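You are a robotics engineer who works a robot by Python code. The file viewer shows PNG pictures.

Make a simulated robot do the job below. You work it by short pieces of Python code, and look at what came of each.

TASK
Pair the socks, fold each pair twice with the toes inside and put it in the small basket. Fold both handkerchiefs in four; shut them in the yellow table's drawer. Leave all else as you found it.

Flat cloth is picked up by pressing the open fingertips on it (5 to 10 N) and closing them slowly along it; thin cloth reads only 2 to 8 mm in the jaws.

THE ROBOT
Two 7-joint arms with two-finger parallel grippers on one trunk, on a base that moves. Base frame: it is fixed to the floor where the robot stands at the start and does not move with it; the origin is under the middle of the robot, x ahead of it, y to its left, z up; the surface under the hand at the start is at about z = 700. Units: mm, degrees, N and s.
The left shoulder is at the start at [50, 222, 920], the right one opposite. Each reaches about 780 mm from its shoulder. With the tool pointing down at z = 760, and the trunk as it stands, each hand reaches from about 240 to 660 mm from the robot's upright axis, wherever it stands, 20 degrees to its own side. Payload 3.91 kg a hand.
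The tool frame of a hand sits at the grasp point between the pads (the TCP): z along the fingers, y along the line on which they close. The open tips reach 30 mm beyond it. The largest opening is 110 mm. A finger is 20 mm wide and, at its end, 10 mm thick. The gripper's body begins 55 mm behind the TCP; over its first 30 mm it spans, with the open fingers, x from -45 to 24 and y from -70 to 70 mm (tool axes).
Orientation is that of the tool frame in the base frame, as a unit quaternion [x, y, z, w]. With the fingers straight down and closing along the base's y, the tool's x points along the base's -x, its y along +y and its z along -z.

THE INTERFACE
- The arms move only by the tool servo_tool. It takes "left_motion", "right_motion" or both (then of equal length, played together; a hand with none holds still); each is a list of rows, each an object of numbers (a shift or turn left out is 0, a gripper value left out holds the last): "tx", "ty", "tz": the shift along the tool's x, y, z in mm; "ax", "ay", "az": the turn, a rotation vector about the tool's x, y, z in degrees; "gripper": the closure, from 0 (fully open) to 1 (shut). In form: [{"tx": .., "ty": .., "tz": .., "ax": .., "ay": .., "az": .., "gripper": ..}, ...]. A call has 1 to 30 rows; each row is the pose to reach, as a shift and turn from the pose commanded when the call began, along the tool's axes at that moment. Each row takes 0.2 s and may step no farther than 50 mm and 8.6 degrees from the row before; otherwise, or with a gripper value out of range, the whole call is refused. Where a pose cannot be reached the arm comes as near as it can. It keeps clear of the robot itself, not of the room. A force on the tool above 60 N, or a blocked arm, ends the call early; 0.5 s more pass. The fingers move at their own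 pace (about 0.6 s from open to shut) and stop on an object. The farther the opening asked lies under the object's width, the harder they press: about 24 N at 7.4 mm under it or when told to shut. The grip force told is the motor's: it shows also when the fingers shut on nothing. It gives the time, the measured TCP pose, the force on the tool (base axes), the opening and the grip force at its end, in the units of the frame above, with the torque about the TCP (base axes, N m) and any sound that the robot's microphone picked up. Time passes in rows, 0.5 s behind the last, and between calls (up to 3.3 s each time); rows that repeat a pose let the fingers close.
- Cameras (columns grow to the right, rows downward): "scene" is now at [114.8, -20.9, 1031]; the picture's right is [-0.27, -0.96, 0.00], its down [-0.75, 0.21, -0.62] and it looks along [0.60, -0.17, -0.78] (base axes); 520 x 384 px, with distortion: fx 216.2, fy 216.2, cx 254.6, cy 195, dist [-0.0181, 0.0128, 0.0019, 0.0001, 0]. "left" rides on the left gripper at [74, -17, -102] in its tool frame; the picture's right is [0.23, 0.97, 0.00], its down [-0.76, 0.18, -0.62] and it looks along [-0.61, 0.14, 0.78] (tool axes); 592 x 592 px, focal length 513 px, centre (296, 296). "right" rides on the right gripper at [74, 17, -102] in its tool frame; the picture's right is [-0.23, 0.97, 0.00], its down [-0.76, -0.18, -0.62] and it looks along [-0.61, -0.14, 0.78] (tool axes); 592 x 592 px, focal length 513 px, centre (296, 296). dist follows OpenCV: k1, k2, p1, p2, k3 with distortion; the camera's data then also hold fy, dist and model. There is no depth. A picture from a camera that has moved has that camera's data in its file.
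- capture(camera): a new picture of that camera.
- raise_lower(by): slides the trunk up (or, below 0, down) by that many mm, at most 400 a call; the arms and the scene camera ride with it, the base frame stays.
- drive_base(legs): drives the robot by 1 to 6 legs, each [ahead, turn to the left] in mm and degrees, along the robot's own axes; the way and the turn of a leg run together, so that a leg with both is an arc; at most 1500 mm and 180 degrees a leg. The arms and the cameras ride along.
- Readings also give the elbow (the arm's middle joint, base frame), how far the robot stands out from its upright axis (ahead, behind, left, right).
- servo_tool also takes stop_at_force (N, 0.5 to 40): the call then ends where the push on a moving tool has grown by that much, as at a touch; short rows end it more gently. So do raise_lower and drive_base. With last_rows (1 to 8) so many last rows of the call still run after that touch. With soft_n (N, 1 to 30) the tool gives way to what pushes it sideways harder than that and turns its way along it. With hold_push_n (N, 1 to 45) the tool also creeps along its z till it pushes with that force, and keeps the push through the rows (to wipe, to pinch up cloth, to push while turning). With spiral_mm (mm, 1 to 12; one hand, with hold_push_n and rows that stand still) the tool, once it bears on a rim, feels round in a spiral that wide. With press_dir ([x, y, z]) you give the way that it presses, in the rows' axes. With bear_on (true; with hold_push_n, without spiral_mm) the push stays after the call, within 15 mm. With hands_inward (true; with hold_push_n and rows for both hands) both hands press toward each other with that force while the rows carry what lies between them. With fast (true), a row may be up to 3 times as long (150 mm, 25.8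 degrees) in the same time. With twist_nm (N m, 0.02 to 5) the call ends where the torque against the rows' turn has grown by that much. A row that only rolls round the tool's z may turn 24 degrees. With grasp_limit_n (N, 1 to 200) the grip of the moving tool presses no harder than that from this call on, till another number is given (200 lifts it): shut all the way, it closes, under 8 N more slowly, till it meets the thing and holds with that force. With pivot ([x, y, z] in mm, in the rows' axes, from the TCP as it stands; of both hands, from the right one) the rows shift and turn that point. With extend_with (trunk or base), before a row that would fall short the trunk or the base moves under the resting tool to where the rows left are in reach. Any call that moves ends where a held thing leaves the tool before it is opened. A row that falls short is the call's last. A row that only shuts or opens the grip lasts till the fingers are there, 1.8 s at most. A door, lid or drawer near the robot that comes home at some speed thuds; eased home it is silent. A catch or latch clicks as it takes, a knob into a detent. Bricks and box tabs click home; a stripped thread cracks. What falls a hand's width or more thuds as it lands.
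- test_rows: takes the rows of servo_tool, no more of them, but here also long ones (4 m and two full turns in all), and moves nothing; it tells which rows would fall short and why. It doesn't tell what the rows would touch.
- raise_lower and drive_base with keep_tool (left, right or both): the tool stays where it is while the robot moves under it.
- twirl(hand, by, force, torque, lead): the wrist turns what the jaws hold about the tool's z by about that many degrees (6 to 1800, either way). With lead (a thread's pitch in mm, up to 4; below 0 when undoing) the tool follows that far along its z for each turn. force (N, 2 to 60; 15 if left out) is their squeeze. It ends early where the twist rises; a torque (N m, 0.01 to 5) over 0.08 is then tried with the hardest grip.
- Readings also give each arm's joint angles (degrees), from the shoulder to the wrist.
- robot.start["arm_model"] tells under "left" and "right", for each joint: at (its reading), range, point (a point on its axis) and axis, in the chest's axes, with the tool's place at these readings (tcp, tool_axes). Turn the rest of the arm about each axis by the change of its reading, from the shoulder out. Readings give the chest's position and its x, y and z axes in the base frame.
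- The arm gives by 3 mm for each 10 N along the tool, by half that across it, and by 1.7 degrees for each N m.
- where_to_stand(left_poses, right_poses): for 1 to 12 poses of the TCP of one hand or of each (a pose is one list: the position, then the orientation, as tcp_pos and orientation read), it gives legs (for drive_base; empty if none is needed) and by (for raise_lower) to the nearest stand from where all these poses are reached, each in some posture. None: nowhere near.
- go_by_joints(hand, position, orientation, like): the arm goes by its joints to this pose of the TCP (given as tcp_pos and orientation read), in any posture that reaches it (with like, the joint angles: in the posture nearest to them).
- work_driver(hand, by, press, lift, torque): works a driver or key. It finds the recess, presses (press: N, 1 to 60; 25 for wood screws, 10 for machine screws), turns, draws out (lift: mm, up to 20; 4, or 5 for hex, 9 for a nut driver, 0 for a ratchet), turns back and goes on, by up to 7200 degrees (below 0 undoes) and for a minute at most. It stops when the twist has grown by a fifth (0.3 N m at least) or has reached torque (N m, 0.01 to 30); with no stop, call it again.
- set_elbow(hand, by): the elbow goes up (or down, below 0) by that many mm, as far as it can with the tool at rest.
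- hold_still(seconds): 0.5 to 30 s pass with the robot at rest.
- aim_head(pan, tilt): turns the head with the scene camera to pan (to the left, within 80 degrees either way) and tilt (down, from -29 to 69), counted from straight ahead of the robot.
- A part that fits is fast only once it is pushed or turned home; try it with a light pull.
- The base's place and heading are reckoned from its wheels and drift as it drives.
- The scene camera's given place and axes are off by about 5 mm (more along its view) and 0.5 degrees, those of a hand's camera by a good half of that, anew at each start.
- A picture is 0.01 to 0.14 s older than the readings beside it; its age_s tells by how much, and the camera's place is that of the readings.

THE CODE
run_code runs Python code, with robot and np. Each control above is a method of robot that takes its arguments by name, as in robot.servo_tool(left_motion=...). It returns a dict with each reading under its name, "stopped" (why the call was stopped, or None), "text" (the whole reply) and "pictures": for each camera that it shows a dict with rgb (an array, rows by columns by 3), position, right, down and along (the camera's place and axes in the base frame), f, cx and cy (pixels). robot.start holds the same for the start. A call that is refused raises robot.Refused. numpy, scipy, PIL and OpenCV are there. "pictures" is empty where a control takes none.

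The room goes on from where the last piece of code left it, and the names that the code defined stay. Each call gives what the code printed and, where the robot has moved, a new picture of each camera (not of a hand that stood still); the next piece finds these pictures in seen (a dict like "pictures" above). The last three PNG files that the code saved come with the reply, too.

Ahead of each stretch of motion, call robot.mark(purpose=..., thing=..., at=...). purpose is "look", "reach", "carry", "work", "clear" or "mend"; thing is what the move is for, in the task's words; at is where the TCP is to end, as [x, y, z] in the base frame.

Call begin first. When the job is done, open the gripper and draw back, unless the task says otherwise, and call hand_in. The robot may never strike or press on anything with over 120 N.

Request:
begin()

```text
The code runs in /workdir/runs/start0.
time: 0.0
left_tcp_pos: [338.9, 41.8, 727.2]
left_orientation: [0.0, 1.0, 0.0, 0.0]
left_force: [0.0, 0.0, 0.0]
left_moment: [0.0, 0.0, 0.0]
left_gripper_width: 110.1
left_finger_force: 0.0
left_joint angles: [82.7, 24.8, -83.2, 116.9, 85.7, -96.3, 91.5]
left_elbow: [327.0, 329.0, 887.0]
right_tcp_pos: [332.4, -228.7, 775.3]
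right_orientation: [0.0, 1.0, 0.001, 0.0]
right_force: [0.0, 0.0, 0.0]
right_moment: [0.0, 0.0, 0.0]
right_gripper_width: 110.1
right_finger_force: 0.0
right_joint angles: [90.6, 64.0, -80.6, 129.5, -83.4, 97.5, -114.1]
right_elbow: [198.0, -481.0, 925.0]
trunk travel left (down, up): [-162.0, 320.0]
robot x, y, heading: [-1.0, -0.5, -0.0]
stands out: [390.0, 290.0, 390.0, 540.0]
chest position: [-0.0, 0.0, 920.3]
chest axes: [[1.0, 0.0, 0.0], [0.0, 1.0, 0.0], [0.0, 0.0, 1.0]]
head pan, tilt: [-15.7, 51.6]
at 0 s; pictures: scene, right, left
```

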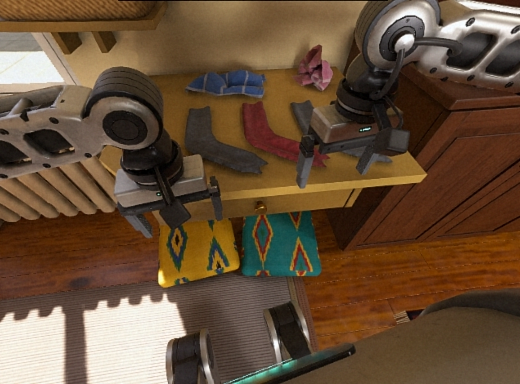

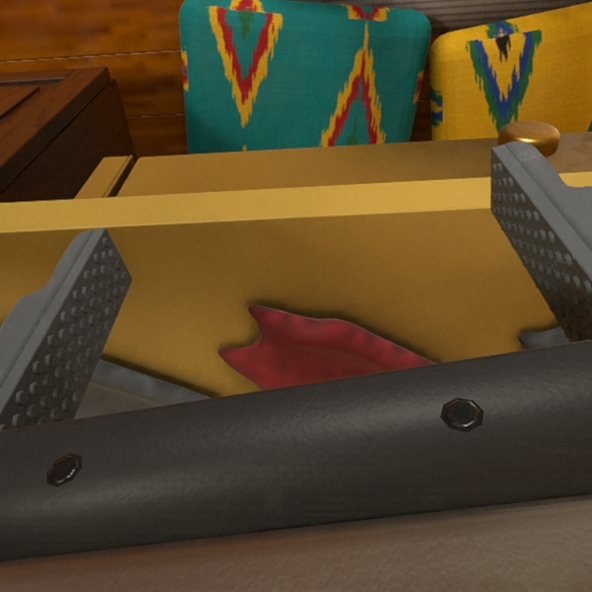

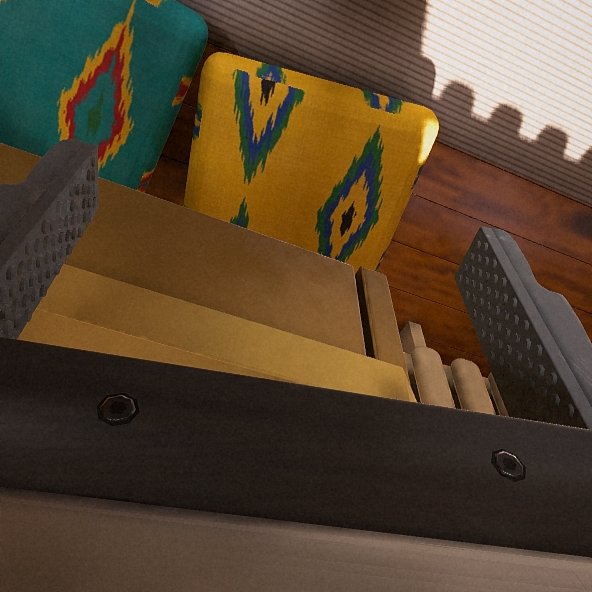

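```python
from PIL import Image
import cv2, json
print(robot.start.keys())
for k,v in robot.start.items():
    if k not in ('pictures','text'): print(k, v)
p=robot.start['pictures']['scene']
print({k:v for k,v in p.items() if k!='rgb'})
Image.fromarray(p['rgb']).resize((1560,1152),Image.LANCZOS).save('s0.png')
print([m for m in dir(robot) if not m.startswith('_')])
```

```text
dict_keys(['stopped', 'text', 'time', 'left_tcp_pos', 'left_orientation', 'left_force', 'left_moment', 'left_gripper_width', 'left_finger_force', 'left_joint angles', 'left_elbow', 'right_tcp_pos', 'right_orientation', 'right_force', 'right_moment', 'right_gripper_width', 'right_finger_force', 'right_joint angles', 'right_elbow', 'trunk travel left (down, up)', 'robot x, y, heading', 'stands out', 'chest position', 'chest axes', 'head pan, tilt', 'pictures', 'arm_model'])
stopped None
time 0.0
left_tcp_pos [338.9, 41.8, 727.2]
left_orientation [0.0, 1.0, 0.0, 0.0]
left_force [0.0, 0.0, 0.0]
left_moment [0.0, 0.0, 0.0]
left_gripper_width 110.1
left_finger_force 0.0
left_joint angles [82.7, 24.8, -83.2, 116.9, 85.7, -96.3, 91.5]
left_elbow [327.0, 329.0, 887.0]
right_tcp_pos [332.4, -228.7, 775.3]
right_orientation [0.0, 1.0, 0.001, 0.0]
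right_force [0.0, 0.0, 0.0]
right_moment [0.0, 0.0, 0.0]
right_gripper_width 110.1
right_finger_force 0.0
right_joint angles [90.6, 64.0, -80.6, 129.5, -83.4, 97.5, -114.1]
right_elbow [198.0, -481.0, 925.0]
trunk travel left (down, up) [-162.0, 320.0]
robot x, y, heading [-1.0, -0.5, -0.0]
stands out [390.0, 290.0, 390.0, 540.0]
chest position [-0.0, 0.0, 920.3]
chest axes [[1.0, 0.0, 0.0], [0.0, 1.0, 0.0], [0.0, 0.0, 1.0]]
head pan, tilt [-15.7, 51.6]
arm_model {'left': {'at': [82.66, 24.75, -83.2, 116.9, 85.71, -96.27, 91.54], 'range': [[-66.0, 170.0], [-23.0, 147.0], [-147.0, 147.0], [2.0, 144.0], [-164.0, 164.0], [-115.0, 115.0], [-172.0, 172.0]], 'point': [[50.0, 157.8, 0.0], [50.0, 222.2, 0.0], [130.4, 259.6, -10.4], [326.6, 328.8, -33.3], [344.1, 236.5, -24.6], [339.0, 42.0, -3.1], [339.0, 41.9, -58.1]], 'axis': [[0.0, -1.0, 0.0], [0.1278, 0.0, 0.9918], [-0.9007, -0.4187, 0.1161], [-0.0777, -0.1076, -0.9912], [0.0263, 0.9936, -0.1099], [-0.9997, 0.0264, 0.0], [0.0, 0.0008, 1.0]], 'slides': [False, False, False, False, False, False, False], 'tcp': [338.9, 41.8, -193.1], 'tool_axes': [[-1.0, -0.0003, 0.0], [-0.0003, 1.0, -0.0008], [0.0, -0.0008, -1.0]]}, 'right': {'at': [90.64, 64.05, -80.55, 129.51, -83.35, 97.47, -114.06], 'range': [[-66.0, 170.0], [-23.0, 147.0], [-147.0, 147.0], [2.0, 144.0], [-164.0, 164.0], [-115.0, 115.0], [-172.0, 172.0]], 'point': [[50.0, -157.8, 0.0], [50.0, -222.2, 0.0], [89.1, -302.5, 0.4], [197.9, -481.2, 4.9], [253.2, -406.2, 19.3], [332.4, -228.9, 45.0], [332.4, -228.8, -10.0]], 'axis': [[0.0, -1.0, 0.0], [0.0112, 0.0, -0.9999], [0.4376, -0.8992, 0.0049], [-0.1585, -0.0718, 0.9847], [0.4045, 0.9051, 0.1311], [-0.913, 0.4079, 0.0003], [0.0001, 0.0011, -1.0]], 'slides': [False, False, False, False, False, False, False], 'tcp': [332.4,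 -228.7, -145.0], 'tool_axes': [[-1.0, 0.0002, -0.0001], [0.0002, 1.0, 0.0011], [0.0001, 0.0011, -1.0]]}}
{'position': array([ 114.8,  -20.9, 1031. ]), 'right': array([-0.2698, -0.9629,  0.    ]), 'down': array([-0.7547,  0.2115, -0.621 ]), 'along': array([ 0.598 , -0.1676, -0.7838]), 'f': 216.2, 'cx': 254.6, 'cy': 195.0, 'fy': 216.2, 'dist': array([-0.0181,  0.0128,  0.0019,  0.0001,  0.    ]), 'model': 'radial', 'age_s': 0.034}
['Refused', 'start']
at 0 s; pictures: s0.png
```

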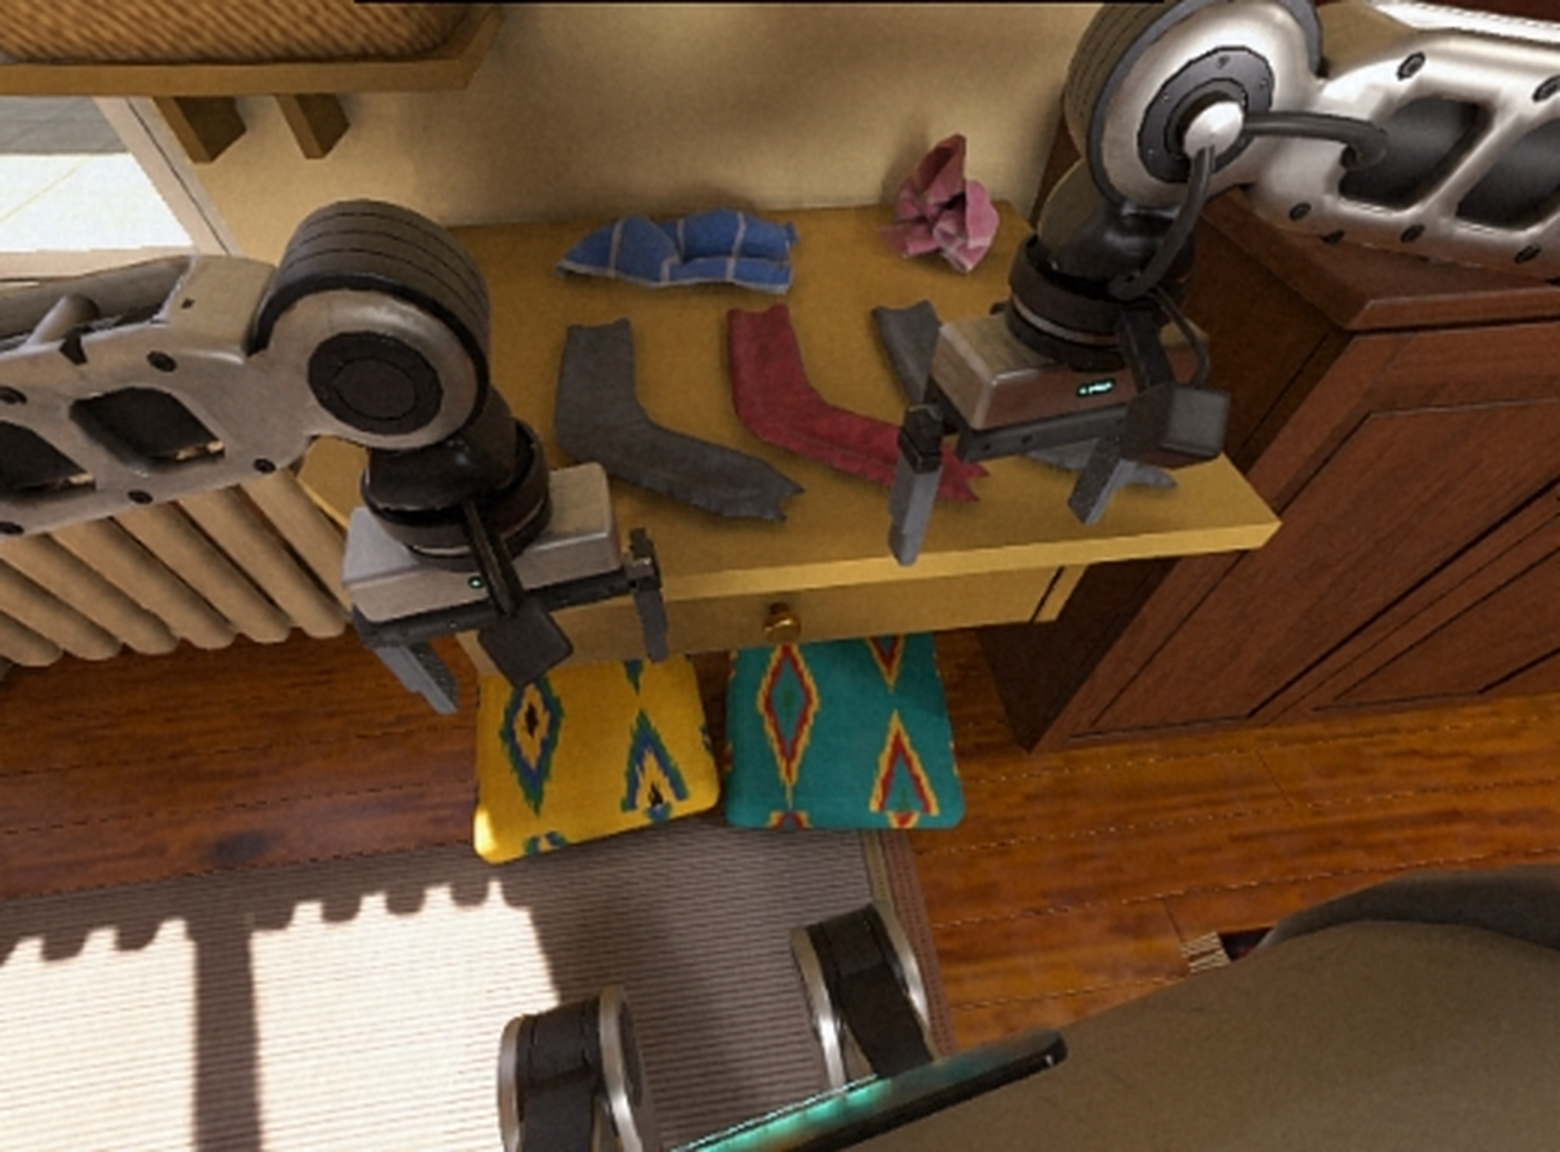

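```python
from scipy.spatial.transform import Rotation as Rot
def save(p,name,scale=3,crop=None):
    im=Image.fromarray(p['rgb'])
    if crop: im=im.crop(crop)
    im.resize((int(im.width*scale),int(im.height*scale)),Image.LANCZOS).save(name)
def cap(c):
    r=robot.capture(camera=c)
    return r['pictures'][c]
robot.mark(purpose="look",thing="small basket and socks",at=[339,42,727])
r=robot.aim_head(pan=35,tilt=25)
print(r['text'])
pL=cap('scene'); save(pL,'a.png',2.5)
```

```text
time: 1.6
left_tcp_pos: [338.9, 41.8, 727.2]
left_orientation: [0.0, 1.0, 0.0, 0.0]
left_force: [0.0, 0.0, 0.0]
left_moment: [0.0, 0.0, -0.01]
left_gripper_width: 110.1
left_finger_force: 0.1
left_joint angles: [82.7, 24.8, -83.2, 116.9, 85.7, -96.3, 91.5]
left_elbow: [327.0, 329.0, 887.0]
right_tcp_pos: [332.4, -228.7, 775.3]
right_orientation: [0.0, 1.0, 0.001, 0.0]
right_force: [0.0, 0.1, 0.1]
right_moment: [-0.02, 0.0, 0.01]
right_gripper_width: 110.1
right_finger_force: 0.1
right_joint angles: [90.6, 64.0, -80.6, 129.5, -83.4, 97.5, -114.1]
right_elbow: [198.0, -481.0, 925.0]
trunk travel left (down, up): [-162.0, 320.0]
robot x, y, heading: [-1.0, -0.5, -0.0]
stands out: [390.0, 290.0, 390.0, 540.0]
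chest position: [-0.0, 0.0, 920.3]
chest axes: [[1.0, 0.0, 0.0], [0.0, 1.0, 0.0], [0.0, 0.0, 1.0]]
head pan, tilt: [35.0, 25.0]
at 2 s; pictures: scene, a.png
```

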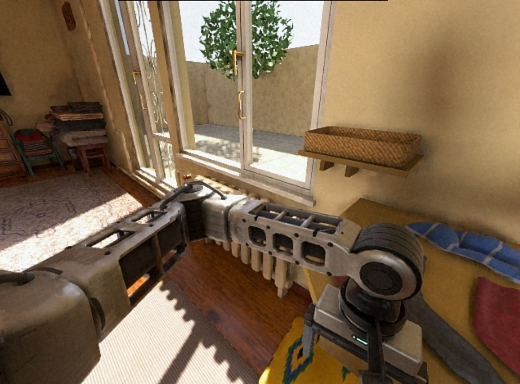

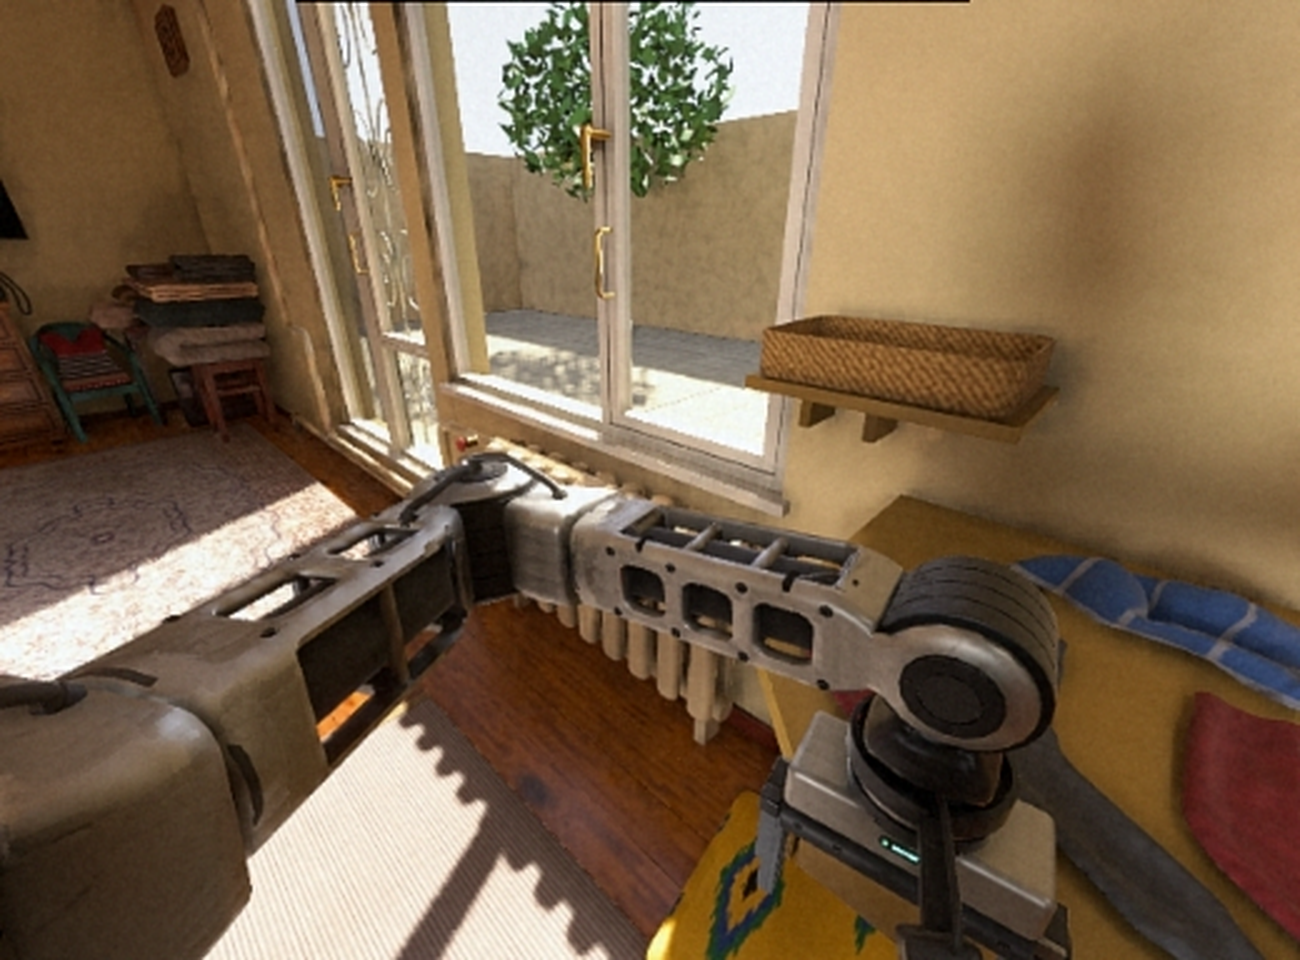

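```python
r=robot.aim_head(pan=-45,tilt=22)
pR=cap('scene'); save(pR,'a.png',2.5)
print({k:v for k,v in pL.items() if k!='rgb'})
print({k:v for k,v in pR.items() if k!='rgb'})
```

```text
{'position': array([ 118.1,   54.6, 1071.8]), 'right': array([ 0.5729, -0.8196,  0.    ]), 'down': array([-0.3466, -0.2423, -0.9062]), 'along': array([ 0.7427,  0.5192, -0.4229]), 'f': 216.2, 'cx': 254.6, 'cy': 195.0, 'fy': 216.2, 'dist': array([-0.0181,  0.0128,  0.0019,  0.0001,  0.    ]), 'model': 'radial', 'age_s': 0.027}
{'position': array([ 108.1,  -67.8, 1077. ]), 'right': array([-0.7057, -0.7085,  0.    ]), 'down': array([-0.2647,  0.2637, -0.9276]), 'along': array([ 0.6572, -0.6546, -0.3736]), 'f': 216.2, 'cx': 254.6, 'cy': 195.0, 'fy': 216.2, 'dist': array([-0.0181,  0.0128,  0.0019,  0.0001,  0.    ]), 'model': 'radial', 'age_s': 0.027}
at 4 s; pictures: scene, a.png
```

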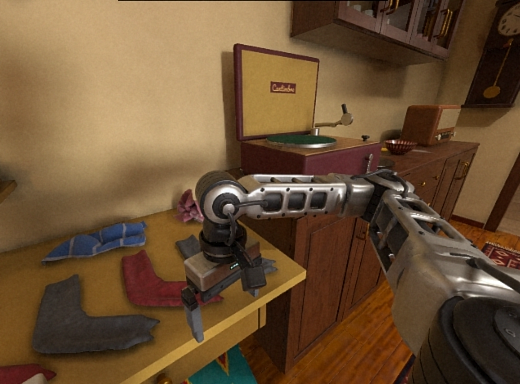

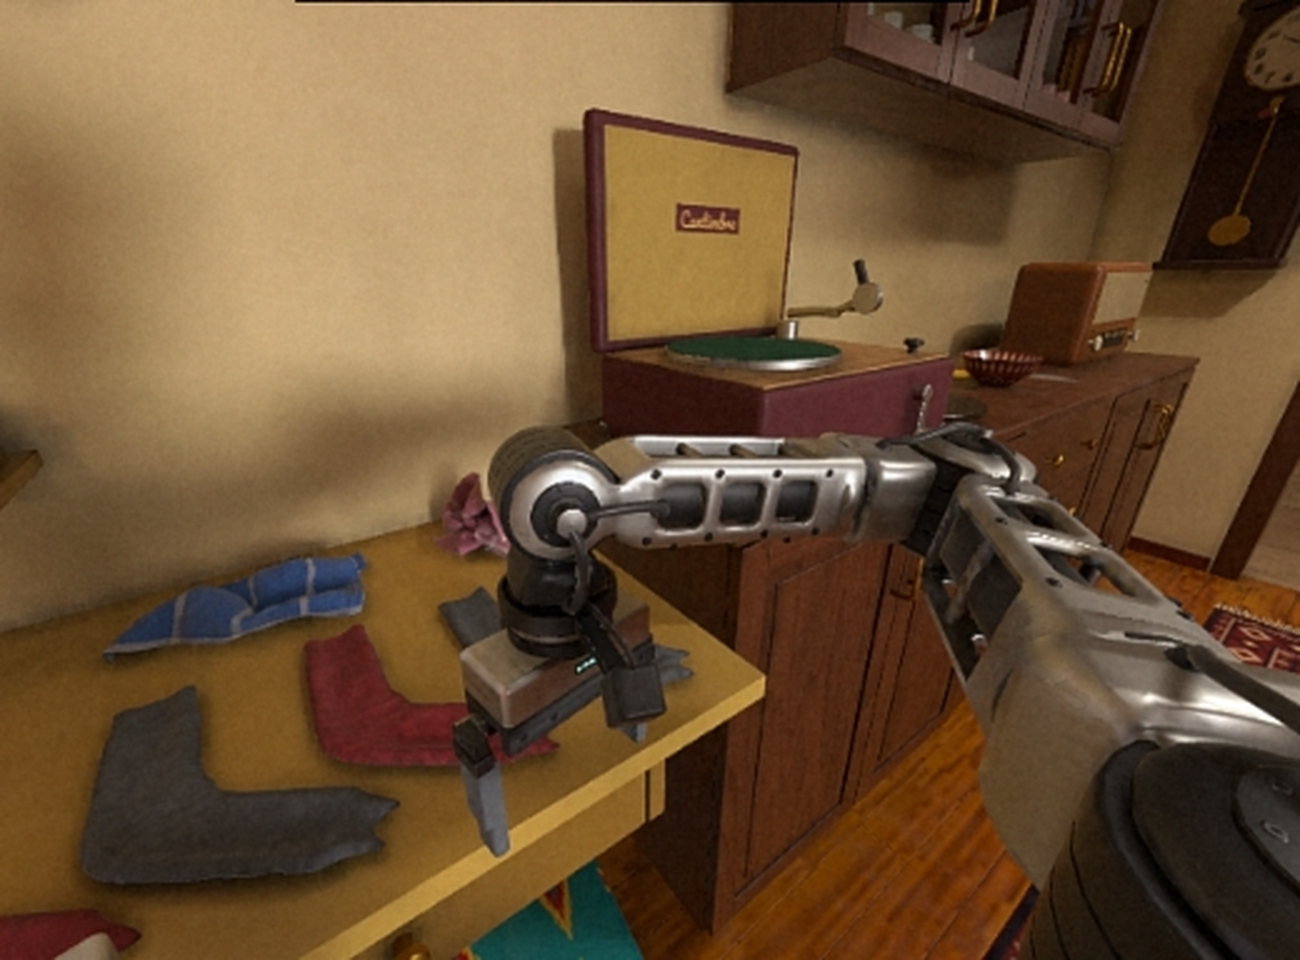

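```python
def Kd(p):
    K=np.array([[p['f'],0,p['cx']],[0,p.get('fy',p['f']),p['cy']],[0,0,1.]])
    d=np.array(p['dist'],float) if p.get('dist') is not None else np.zeros(5)
    return K,d
def Rc(p): return np.array([p['right'],p['down'],p['along']],float)
def ray(p,u,v):
    K,d=Kd(p)
    x=cv2.undistortPoints(np.array([[[u,v]]],float),K,d)[0,0]
    w=Rc(p).T@np.array([x[0],x[1],1.]); return w/np.linalg.norm(w)
def bp(p,u,v,z):
    w=ray(p,u,v); o=np.array(p['position'],float); return o+w*(z-o[2])/w[2]
def bpx(p,u,v,x):
    w=ray(p,u,v); o=np.array(p['position'],float); return o+w*(x-o[0])/w[0]
def proj(p,P):
    P=np.atleast_2d(np.array(P,float)); K,d=Kd(p)
    c=(P-np.array(p['position']))@Rc(p).T
    zz=np.maximum(c[:,2],1e-3)
    x=c[:,0]/zz;y=c[:,1]/zz; r2=x*x+y*y
    rad=1+d[0]*r2+d[1]*r2*r2+d[4]*r2**3
    xd=x*rad+2*d[2]*x*y+d[3]*(r2+2*x*x); yd=y*rad+d[2]*(r2+2*y*y)+2*d[3]*x*y
    uv=np.stack([K[0,0]*xd+K[0,2],K[1,1]*yd+K[1,2]],1)
    uv[c[:,2]<=1]=-1e4
    return uv
def tri(obs):
    A=np.zeros((3,3));b=np.zeros(3)
    for p,u,v in obs:
        w=ray(p,u,v);M=np.eye(3)-np.outer(w,w);A+=M;b+=M@np.array(p['position'])
    P=np.linalg.solve(A,b)
    return P,[np.round(proj(p,P)[0]-[u,v],1) for p,u,v in obs]
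from PIL import ImageDraw
def ortho(p,z,xr=(330,800),yr=(-480,330),s=1.8,name=None,grid=50,pts=None):
    W=int((yr[1]-yr[0])*s);H=int((xr[1]-xr[0])*s)
    cc,rr=np.meshgrid(np.arange(W),np.arange(H))
    P=np.stack([xr[1]-rr/s,yr[1]-cc/s,np.full(cc.shape,z)],-1).reshape(-1,3)
    uv=proj(p,P).reshape(H,W,2).astype(np.float32)
    im=cv2.remap(p['rgb'],uv[...,0],uv[...,1],cv2.INTER_CUBIC)
    if name:
        I=Image.fromarray(im);D=ImageDraw.Draw(I,'RGBA')
        if grid:
            for x in range(int(np.ceil(xr[0]/grid))*grid,int(xr[1])+1,grid):
                r_=(xr[1]-x)*s;D.line([(0,r_),(W,r_)],fill=(255,255,255,60));D.text((2,r_-11),str(x),fill=(0,255,255,255))
            for y in range(int(np.ceil(yr[0]/grid))*grid,int(yr[1])+1,grid):
                c_=(yr[1]-y)*s;D.line([(c_,0),(c_,H)],fill=(255,255,255,60));D.text((c_+2,2),str(y),fill=(0,255,255,255))
        for q in (pts or []):
            c_=(yr[1]-q[1])*s;r_=(xr[1]-q[0])*s
            D.ellipse([c_-3,r_-3,c_+3,r_+3],outline=(0,255,0,255))
        I.save(name)
    return im
p0=robot.start['pictures']['scene']
ortho(p0,700,name='a.png');ortho(pR,700,name='b.png');ortho(pL,700,name='c.png')
# table front right corner
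print(tri([(p0,1279/3-.33,521/3-.33),(pR,765/2.5-.3,678/2.5-.3)]))
print(tri([(p0,803/3-.33,490/3-.33),(pR,400/2.5-.3,802/2.5-.3)]))
print(tri([(p0,557/3-.33,268/3-.33),(pR,103/2.5-.3,660/2.5-.3),(pL,1012/2.5-.3,570/2.5-.3)]))
```

```text
(array([ 325.48221371, -463.62642455,  697.71904402]), [array([0.6, 0.7]), array([-0.6, -0.4])])
(array([ 454.47816591, -147.20206763,  690.5120621 ]), [array([0.4, 0.5]), array([-0.7, -0.4])])
(array([767.18100252,   1.61528452, 735.62155986]), [array([0.6, 0.4]), array([-1.3, -1.1]), array([-0.2,  0.9])])
at 4 s; pictures: a.png, b.png, c.png
```

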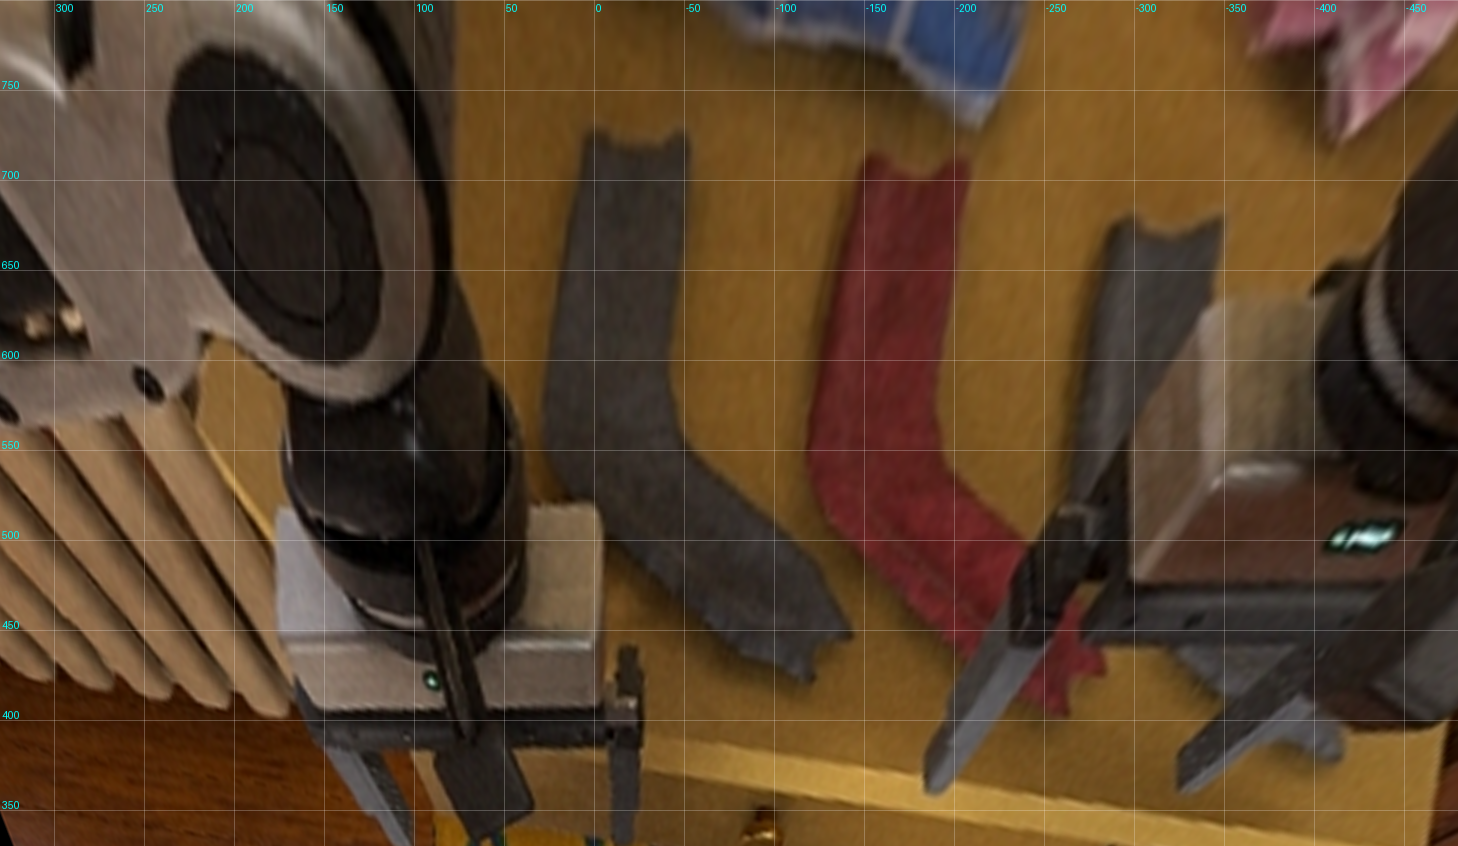

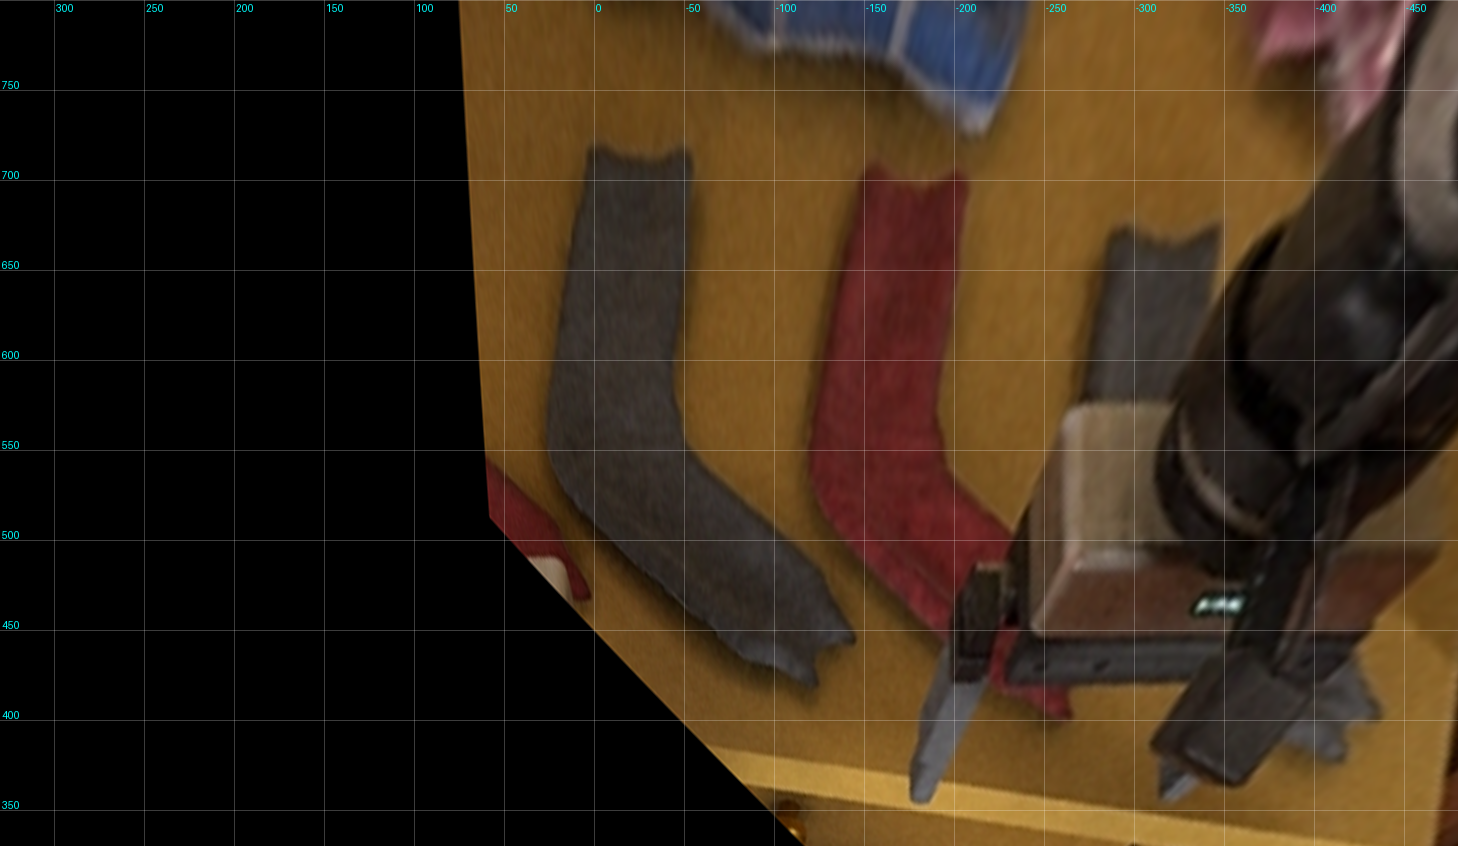

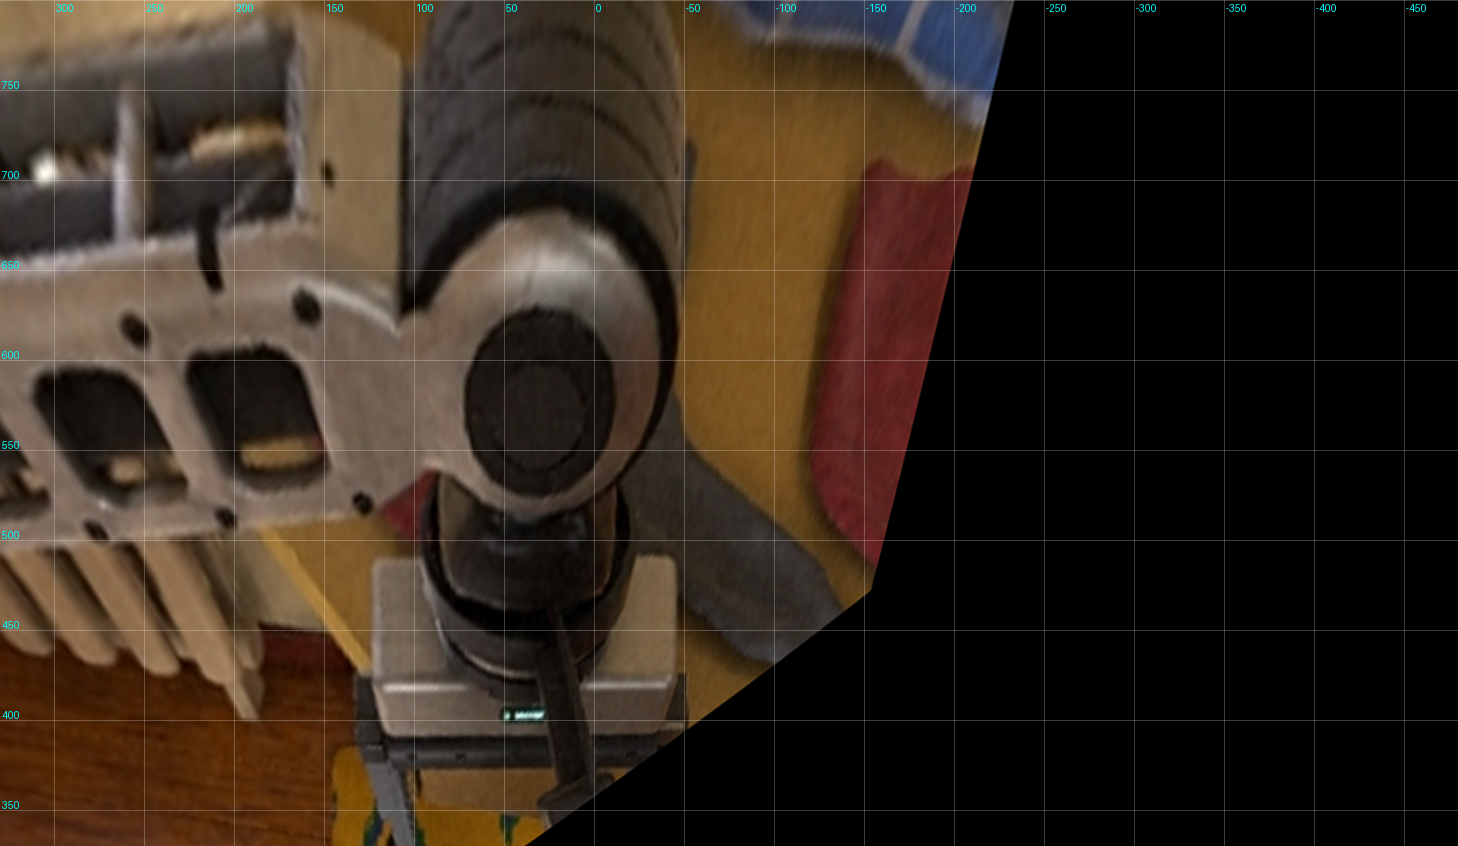

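```python
def s3(u,v): return (u/3-.33,v/3-.33)
def s25(u,v): return (u/2.5-.3,v/2.5-.3)
for nm,uv in dict(ycFL=(490,862),ycFR=(718,808),tcFL=(728,826),tcFR=(962,826),wheelR=(835,915),wheelL=(570,1000),cab=(1032,752)).items():
    print(nm,[np.round(bp(p0,*s3(*uv),z)) for z in (0,60,150,400)])
print('cushion corner',tri([(p0,*s3(478,690)),(pL,*s25(745,795))]))
pl0=robot.start['pictures']['left'];pr0=robot.start['pictures']['right']
print('yc FL',tri([(p0,*s3(484,858)),(pl0,436,112)]))
print('yc FR',tri([(p0,*s3(716,806)),(pl0,208,56)]))
print('tc FR',tri([(p0,*s3(960,824)),(pr0,183,0)]))
print('knob',tri([(p0,*s3(781,626)),(pr0,529,133)]))
print('shelf FR top',tri([(p0,*s3(462,62)),(pL,*s25(1020,428))]))
print('shelf BR top',tri([(p0,*s3(503,8)),(pL,*s25(1058,388))]))
print('bracket1',tri([(p0,*s3(207,161)),(pL,*s25(812,425))]))
print('bracket2',tri([(p0,*s3(322,156)),(pL,*s25(875,441))]))
print('table BR',bp(p0,*s3(1012,203),698),'table back',bp(p0,*s3(450,228),698),'BL',bp(pL,*s25(903,495),698))
print('chamfer',bp(p0,*s3(298,478),698),bp(pL,*s25(795,752),698),bp(pL,*s25(760,672),698))
print('cab top corner',tri([(p0,*s3(1362,300)),(pR,*s25(750,520))]))
print('cab floor corner',tri([(p0,*s3(1032,752)),(pR,*s25(712,932))]))
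print('gram corner',bpx(pR,*s25(765,390),420))
```

```text
ycFL [array([499., 305.,   0.]), array([477., 286.,  60.]), array([443., 258., 150.]), array([350., 179., 400.])]
ycFR [array([486., -47.,   0.]), array([465., -46.,  60.]), array([432., -44., 150.]), array([342., -37., 400.])]
tcFL [array([455., -56.,   0.]), array([435., -54.,  60.]), array([405., -51., 150.]), array([323., -42., 400.])]
tcFR [array([ 355., -410.,    0.]), array([ 341., -387.,   60.]), array([ 320., -353.,  150.]), array([ 262., -259.,  400.])]
wheelR [array([ 289., -175.,    0.]), array([ 279., -166.,   60.]), array([ 264., -153.,  150.]), array([ 221., -115.,  400.])]
wheelL [array([286., 204.,   0.]), array([276., 191.,  60.]), array([261., 171., 150.]), array([220., 117., 400.])]
cab [array([ 435., -580.,    0.]), array([ 417., -547.,   60.]), array([ 389., -498.,  150.]), array([ 311., -363.,  400.])]
cushion corner (array([600.23353263, 214.31542555, 350.01470611]), [array([-2.6, -5.4]), array([-1.1,  7. ])])
yc FL (array([453.28458305, 264.48284411, 139.90079774]), [array([ 1.1, -0. ]), array([2.7, 1.4])])
yc FR (array([463.34358636, -47.13130659,  84.40642694]), [array([ 0.7, -1. ]), array([ 3.3, -2. ])])
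tc FR (array([ 346.93715841, -394.34568515,   42.01350427]), [array([0.5, 0.3]), array([1.6, 1.2])])
knob (array([ 390.45693617, -112.68593295,  610.42002535]), [array([0.5, 1. ]), array([2. , 4.5])])
shelf FR top (array([768.86758407,  34.25760657, 896.44649838]), [array([ 0. , -0.1]), array([-0.1,  0.1])])
shelf BR top (array([1.02114519e+03, 6.36611897e-02, 8.87461053e+02]), [array([ 0.2, -1.3]), array([-0.8,  0.8])])
bracket1 (array([867.2691696 , 274.4603225 , 823.62184977]), [array([-0.1, -1.6]), array([-0.6,  0.9])])
bracket2 (array([884.55133946, 189.14509787, 813.59103186]), [array([ 0.1, -0.8]), array([-0.4,  0.5])])
table BR [ 875.23312413 -555.3033723   698.        ] table back [990.75265313 120.48449575 698.        ] BL [997.95995773 151.01687308 698.        ]
chamfer [566.39357304 221.63607419 698.        ] [438.04113313 124.11699063 698.        ] [504.16936127 182.63867446 698.        ]
cab top corner (array([ 520.60573696, -715.01837578,  725.42038117]), [array([1.6, 1.2]), array([-1.3, -0.6])])
cab floor corner (array([ 415.99393581, -548.44295936,   57.84663203]), [array([0.2, 0.3]), array([-0.3, -0.3])])
gram corner [ 420.         -572.16672922  958.53478832]
at 4 s; pictures: none, as the robot has not moved
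```

```python
from scipy.interpolate import PchipInterpolator, CubicSpline
from scipy.spatial.transform import Slerp
ST=dict(r)
def upd(r):
    global ST
    for k,v in r.items():
        if k not in('pictures',): ST[k]=v
    return r
def P(h): return np.array(ST[h+'_tcp_pos'],float)
def Q(h): return Rot.from_quat(ST[h+'_orientation'])
R0=Rot.from_quat([0,1,0,0])
def ori(yaw=0,pitch=0,roll=0):
    # yaw about base z; pitch>0: fingers point forward (away from the camera side); roll>0: fingers point to the hand's left
    return Rot.from_euler('z',yaw,degrees=True)*Rot.from_euler('y',-pitch,degrees=True)*Rot.from_euler('x',roll,degrees=True)*R0
def brief(r=None):
    r=r or ST
    s='t=%.1f stopped=%s base=%s chestz=%.0f'%(r['time'],r.get('stopped'),r['robot x, y, heading'],r['chest position'][2])
    for h in('left','right'):
        e=(Rot.from_quat(r[h+'_orientation'])*R0.inv()).as_euler('ZYX',degrees=True)
        s+='\n %s pos=%s ypr=(%.0f,%.0f,%.0f) F=%s w=%.1f gf=%.1f q=%s el=%s'%(h,r[h+'_tcp_pos'],e[0],-e[1],e[2],r[h+'_force'],r[h+'_gripper_width'],r[h+'_finger_force'],r[h+'_joint angles'],r[h+'_elbow'])
    extra=[l for l in r['text'].split('\n') if not l.startswith(('time:','left_','right_','trunk travel','robot x','stands out','chest ','head pan'))]
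    print(s, extra if extra else '')
AM=robot.start['arm_model']
def fk(h,q):
    m=AM[h];R=np.eye(3);t=np.zeros(3);pts=[];axs=[]
    for i in range(7):
        p=np.array(m['point'][i]);a=np.array(m['axis'][i]);a=a/np.linalg.norm(a)
        pts.append(R@p+t);axs.append(R@a)
        Ri=Rot.from_rotvec(a*np.radians(q[i]-m['at'][i])).as_matrix()
        t=t+R@(p-Ri@p);R=R@Ri
    return R@np.array(m['tcp'])+t,R@np.array(m['tool_axes']).T,np.array(pts),np.array(axs)
def ik(h,pos,Rw,base=None,cz=None,q0=None,iters=150):
    base=base if base is not None else ST['robot x, y, heading'];cz=cz or ST['chest position'][2]
    Rb=Rot.from_euler('z',base[2],degrees=True).as_matrix();o=np.array([base[0],base[1],cz])
    pt=Rb.T@(np.array(pos)-o);Rt=Rb.T@Rw.as_matrix()
    q=np.array(q0 if q0 is not None else ST[h+'_joint angles'],float);rg=np.array(AM[h]['range'])
    for it in range(iters):
        p,R,pts,axs=fk(h,q)
        e=np.r_[pt-p,200*Rot.from_matrix(Rt@R.T).as_rotvec()]
        if np.linalg.norm(e)<.3:break
        J=np.array([np.r_[np.cross(axs[i],p-pts[i]),200*axs[i]] for i in range(7)]).T
        n=np.linalg.norm(e); e=e*min(1,40/n)
        dq=J.T@np.linalg.solve(J@J.T+25*np.eye(6),e)
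        q=np.clip(q+np.degrees(dq),rg[:,0]+3,rg[:,1]-3)
    p,R,pts,axs=fk(h,q)
    return np.round(q),round(float(np.linalg.norm(pt-p)),1),round(float(np.degrees(np.linalg.norm(Rot.from_matrix(Rt@R.T).as_rotvec()))),1),np.round(Rb@pts[3]+o)
for yaw in(-120,-90,-45,0,45,90,120):
    print(yaw,ik('left',[600,-50,730],ori(yaw),base=[80,-20,-20],cz=1050),ik('right',[430,-280,730],ori(yaw),base=[80,-20,-20],cz=1050))
```

```text
-120 (array([ 76.,  31., -94.,  81.,  80., -78., -49.]), 0.1, 0.0, array([492., 210., 985.])) (array([  71.,   36.,  -91.,  101., -108.,   82.,  -13.]), 0.1, 0.0, array([ 223., -475.,  967.]))
-90 (array([ 75.,  31., -92.,  81.,  79., -78., -19.]), 0.1, 0.0, array([491., 210., 982.])) (array([  72.,   36.,  -91.,  101., -107.,   81.,  -43.]), 0.1, 0.0, array([ 224., -476.,  970.]))
-45 (array([ 74.,  31., -90.,  80.,  78., -80.,  26.]), 0.0, 0.0, array([489., 211., 976.])) (array([  73.,   36.,  -93.,  101., -107.,   80.,  -87.]), 0.0, 0.0, array([ 225., -476.,  974.]))
0 (array([ 72.,  31., -88.,  80.,  76., -81.,  71.]), 0.0, 0.0, array([488., 211., 970.])) (array([  74.,   35.,  -94.,  101., -106.,   80., -132.]), 0.0, 0.0, array([ 226., -476.,  977.]))
45 (array([ 71.,  31., -85.,  80.,  75., -82., 115.]), 0.0, 0.0, array([486., 212., 964.])) (array([  95.,   30., -122.,  101.,  -91.,   60., -169.]), 0.0, 5.1, array([ 257., -461., 1064.]))
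90 (array([ 69.,  30., -83.,  80.,  73., -84., 160.]), 0.0, 0.0, array([484., 212., 957.])) (array([  97.,   29., -124.,  101.,  -90.,   58., -169.]), 0.1, 50.0, array([ 260., -458., 1070.]))
120 (array([  40.,   12.,  -31.,   80.,   30., -110.,  169.]), 0.0, 0.1, array([411., 152., 837.])) (array([  97.,   29., -124.,  101.,  -90.,   58., -169.]), 0.2, 80.0, array([ 260., -458., 1071.]))
at 4 s; pictures: none, as the robot has not moved
```

```python
def rows_from(h,poses,grips=None,p0=None,R0_=None):
    p0=P(h) if p0 is None else p0; Rr=Q(h) if R0_ is None else R0_
    out=[]
    for i,(p,R) in enumerate(poses):
        d=Rr.inv().apply(np.array(p,float)-p0);a=np.degrees((Rr.inv()*R).as_rotvec())
        row=dict(tx=float(d[0]),ty=float(d[1]),tz=float(d[2]),ax=float(a[0]),ay=float(a[1]),az=float(a[2]))
        if grips is not None and grips[i] is not None: row['gripper']=float(np.clip(grips[i],0,1))
        out.append(row)
    return out
def g_of(w): return 1-w/110.
def plan(wl=None,wr=None,v=42,w=7.5,ease=True,nmin=2):
    """waypoints: lists of (pos,R[,width or None]); same count for both hands. returns dict hand->(poses,grips)"""
    W={h:x for h,x in(('left',wl),('right',wr)) if x}
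    n=len(next(iter(W.values())))
    D={}
    for h,x in W.items():
        assert len(x)==n
        ps=np.array([P(h)]+[np.array(a[0],float) for a in x]);Rs=[Q(h)]+[a[1] for a in x]
        D[h]=(ps,Rs,[a[2] if len(a)>2 else None for a in x])
    seg=np.array([max(max(np.linalg.norm(D[h][0][i+1]-D[h][0][i])/v,np.degrees((D[h][1][i].inv()*D[h][1][i+1]).magnitude())/w) for h in D) for i in range(n)])+1e-3
    T=np.r_[0,np.cumsum(seg)];tt=np.linspace(0,T[-1],600);F={}
    for h,(ps,Rs,gs) in D.items():
        pp=PchipInterpolator(T,ps)(tt) if n>1 else ps[0]+np.outer(tt/T[-1],ps[1]-ps[0])
        F[h]=(pp,Slerp(T,Rot.concatenate(Rs))(np.clip(tt,0,T[-1])))
    ds=np.max([np.maximum(np.linalg.norm(np.diff(F[h][0],axis=0),axis=1)/v,np.degrees((F[h][1][:-1].inv()*F[h][1][1:]).magnitude())/w) for h in F],axis=0)
    S=np.r_[0,np.cumsum(ds)]
    N=max(nmin,int(np.ceil(S[-1]+(1.3 if ease else 0))))
    wt=np.ones(N)
    if ease and N>=3:
        wt[0]=.5;wt[-1]=.35
        if N>=5: wt[-2]=.85
    ss=np.cumsum(wt)/wt.sum()*S[-1]
    idx=np.clip(np.searchsorted(S,ss-1e-9),0,599);idx[-1]=599
    out={}
    for h in F:
        gs=D[h][2];gl=[]
        for i in idx:
            k=min(n-1,max(0,np.searchsorted(T,tt[i]-1e-9)-1))
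            gl.append(None if gs[k] is None else (1.0 if gs[k]<=0 else g_of(gs[k])))
        out[h]=([(F[h][0][i],F[h][1][int(i)]) for i in idx],gl)
    return out
def run(pl,test=False,quiet=False,**kw):
    N=len(next(iter(pl.values()))[0])
    if test:
        st=max(1,int(np.ceil(N/30)));ii=list(range(N-1,-1,-st))[::-1]
        r=robot.test_rows(**{h+'_motion':rows_from(h,[pl[h][0][i] for i in ii]) for h in pl});print(N,'rows:',r['text']);return r
    k=0;ch=int(np.ceil(N/np.ceil(N/30)))
    while k<N:
        r=upd(robot.servo_tool(**{h+'_motion':rows_from(h,pl[h][0][k:k+ch],pl[h][1][k:k+ch]) for h in pl},**kw));k+=ch
        if r['stopped']:break
    if not quiet: brief(r)
    return r
def go(wl=None,wr=None,v=42,w=7.5,test=False,ease=True,quiet=False,**kw): return run(plan(wl,wr,v,w,ease),test,quiet,**kw)
robot.mark(purpose="look",thing="socks and handkerchiefs on the table",at=[340,250,860])
upd(robot.raise_lower(by=130));brief()
go([([370,250,860],ori(-45))],[([300,-380,890],ori(0))],test=True)
```

```text
t=5.6 stopped=None base=[-1.0, -0.5, -0.0] chestz=1052
 left pos=[339.2, 41.8, 856.4] ypr=(-0,-0,-0) F=[0.6, -0.2, -0.1] w=110.1 gf=0.1 q=[82.3, 24.8, -83.3, 116.8, 85.3, -96.2, 91.4] el=[326.0, 329.0, 1017.0]
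 right pos=[332.5, -228.6, 904.3] ypr=(0,-0,0) F=[0.0, -0.5, 0.9] w=110.1 gf=0.2 q=[89.8, 64.1, -80.2, 129.6, -83.9, 97.4, -114.1] el=[198.0, -481.0, 1055.0] 
8 rows: every row is in reach
at 6 s; pictures: scene, right, left
```

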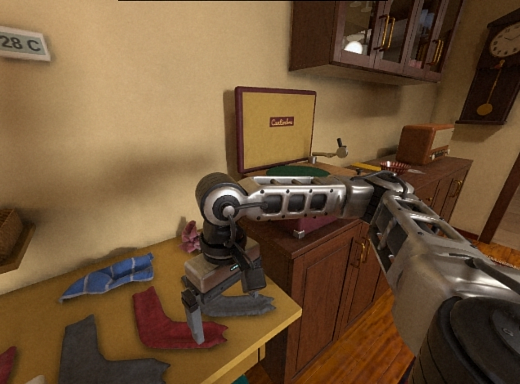

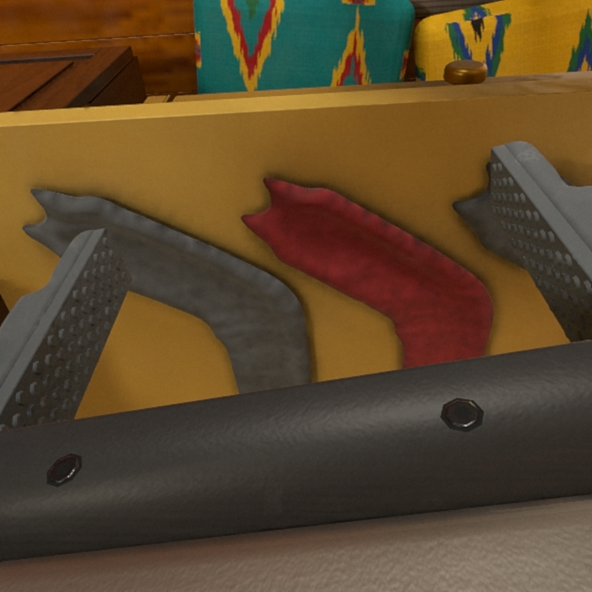

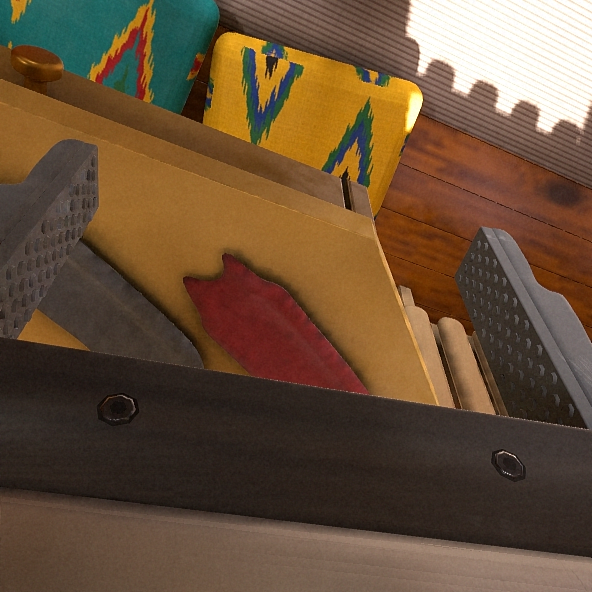

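```python
pl1,pr1,pR1=seen['left'],seen['right'],seen['scene']
print('yc FL',tri([(pl0,436,112),(pl1,420,86),(p0,*s3(484,858))]))
print('yc FR',tri([(pl0,208,56),(pl1,218,35),(p0,*s3(716,806))]))
print('knob',tri([(pr0,529,131),(pr1,465,68),(pl1,36,58),(p0,*s3(781,626))]))
print('toe pt C1',tri([(pr0,249,306),(pr1,265,179)]))
print('toe pt C2',tri([(pr0,219,352),(pr1,242,218)]))
print('toe pt B1',tri([(pr0,519,338),(pr1,453,205),(p0,*s3(803,490))]))
print('table FL corner',tri([(pl0,406,367),(pl1,376,237)]))
upd(robot.aim_head(pan=-8,tilt=52))
p1=cap('scene');save(p1,'a.png',3)
ortho(pr1,700,xr=(320,650),yr=(-500,0),s=2.8,name='b.png')
ortho(pl1,700,xr=(350,650),yr=(-150,250),s=2.8,name='c.png')
```

```text
yc FL (array([456.33885525, 267.20092967, 131.49258079]), [array([2.3, 1.9]), array([ 0.3, -0.4]), array([1.1, 0. ])])
yc FR (array([467.1807959 , -49.73326005,  75.75753906]), [array([ 1.9, -1.2]), array([ 2.9, -0.8]), array([ 1.2, -1.3])])
knob (array([ 386.40048841, -114.30073485,  615.13212987]), [array([2.4, 3.2]), array([ 1.5, -0.6]), array([2.5, 3.5]), array([1.7, 1. ])])
toe pt C1 (array([ 398.20120053, -265.10042884,  700.95327698]), [array([1.6, 0.2]), array([-1.1, -0.2])])
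toe pt C2 (array([ 422.314125  , -287.60624653,  701.2002794 ]), [array([0.9, 0.2]), array([-0.6, -0.1])])
toe pt B1 (array([ 449.70626942, -145.20893702,  696.45773782]), [array([ 0.2, -1.7]), array([1. , 1.8]), array([0.4, 0.1])])
table FL corner (array([446.44905292, 125.90022078, 641.25409258]), [array([-0.1, -0. ]), array([ 0.1, -0. ])])
at 7 s; pictures: scene, a.png, b.png, c.png
```

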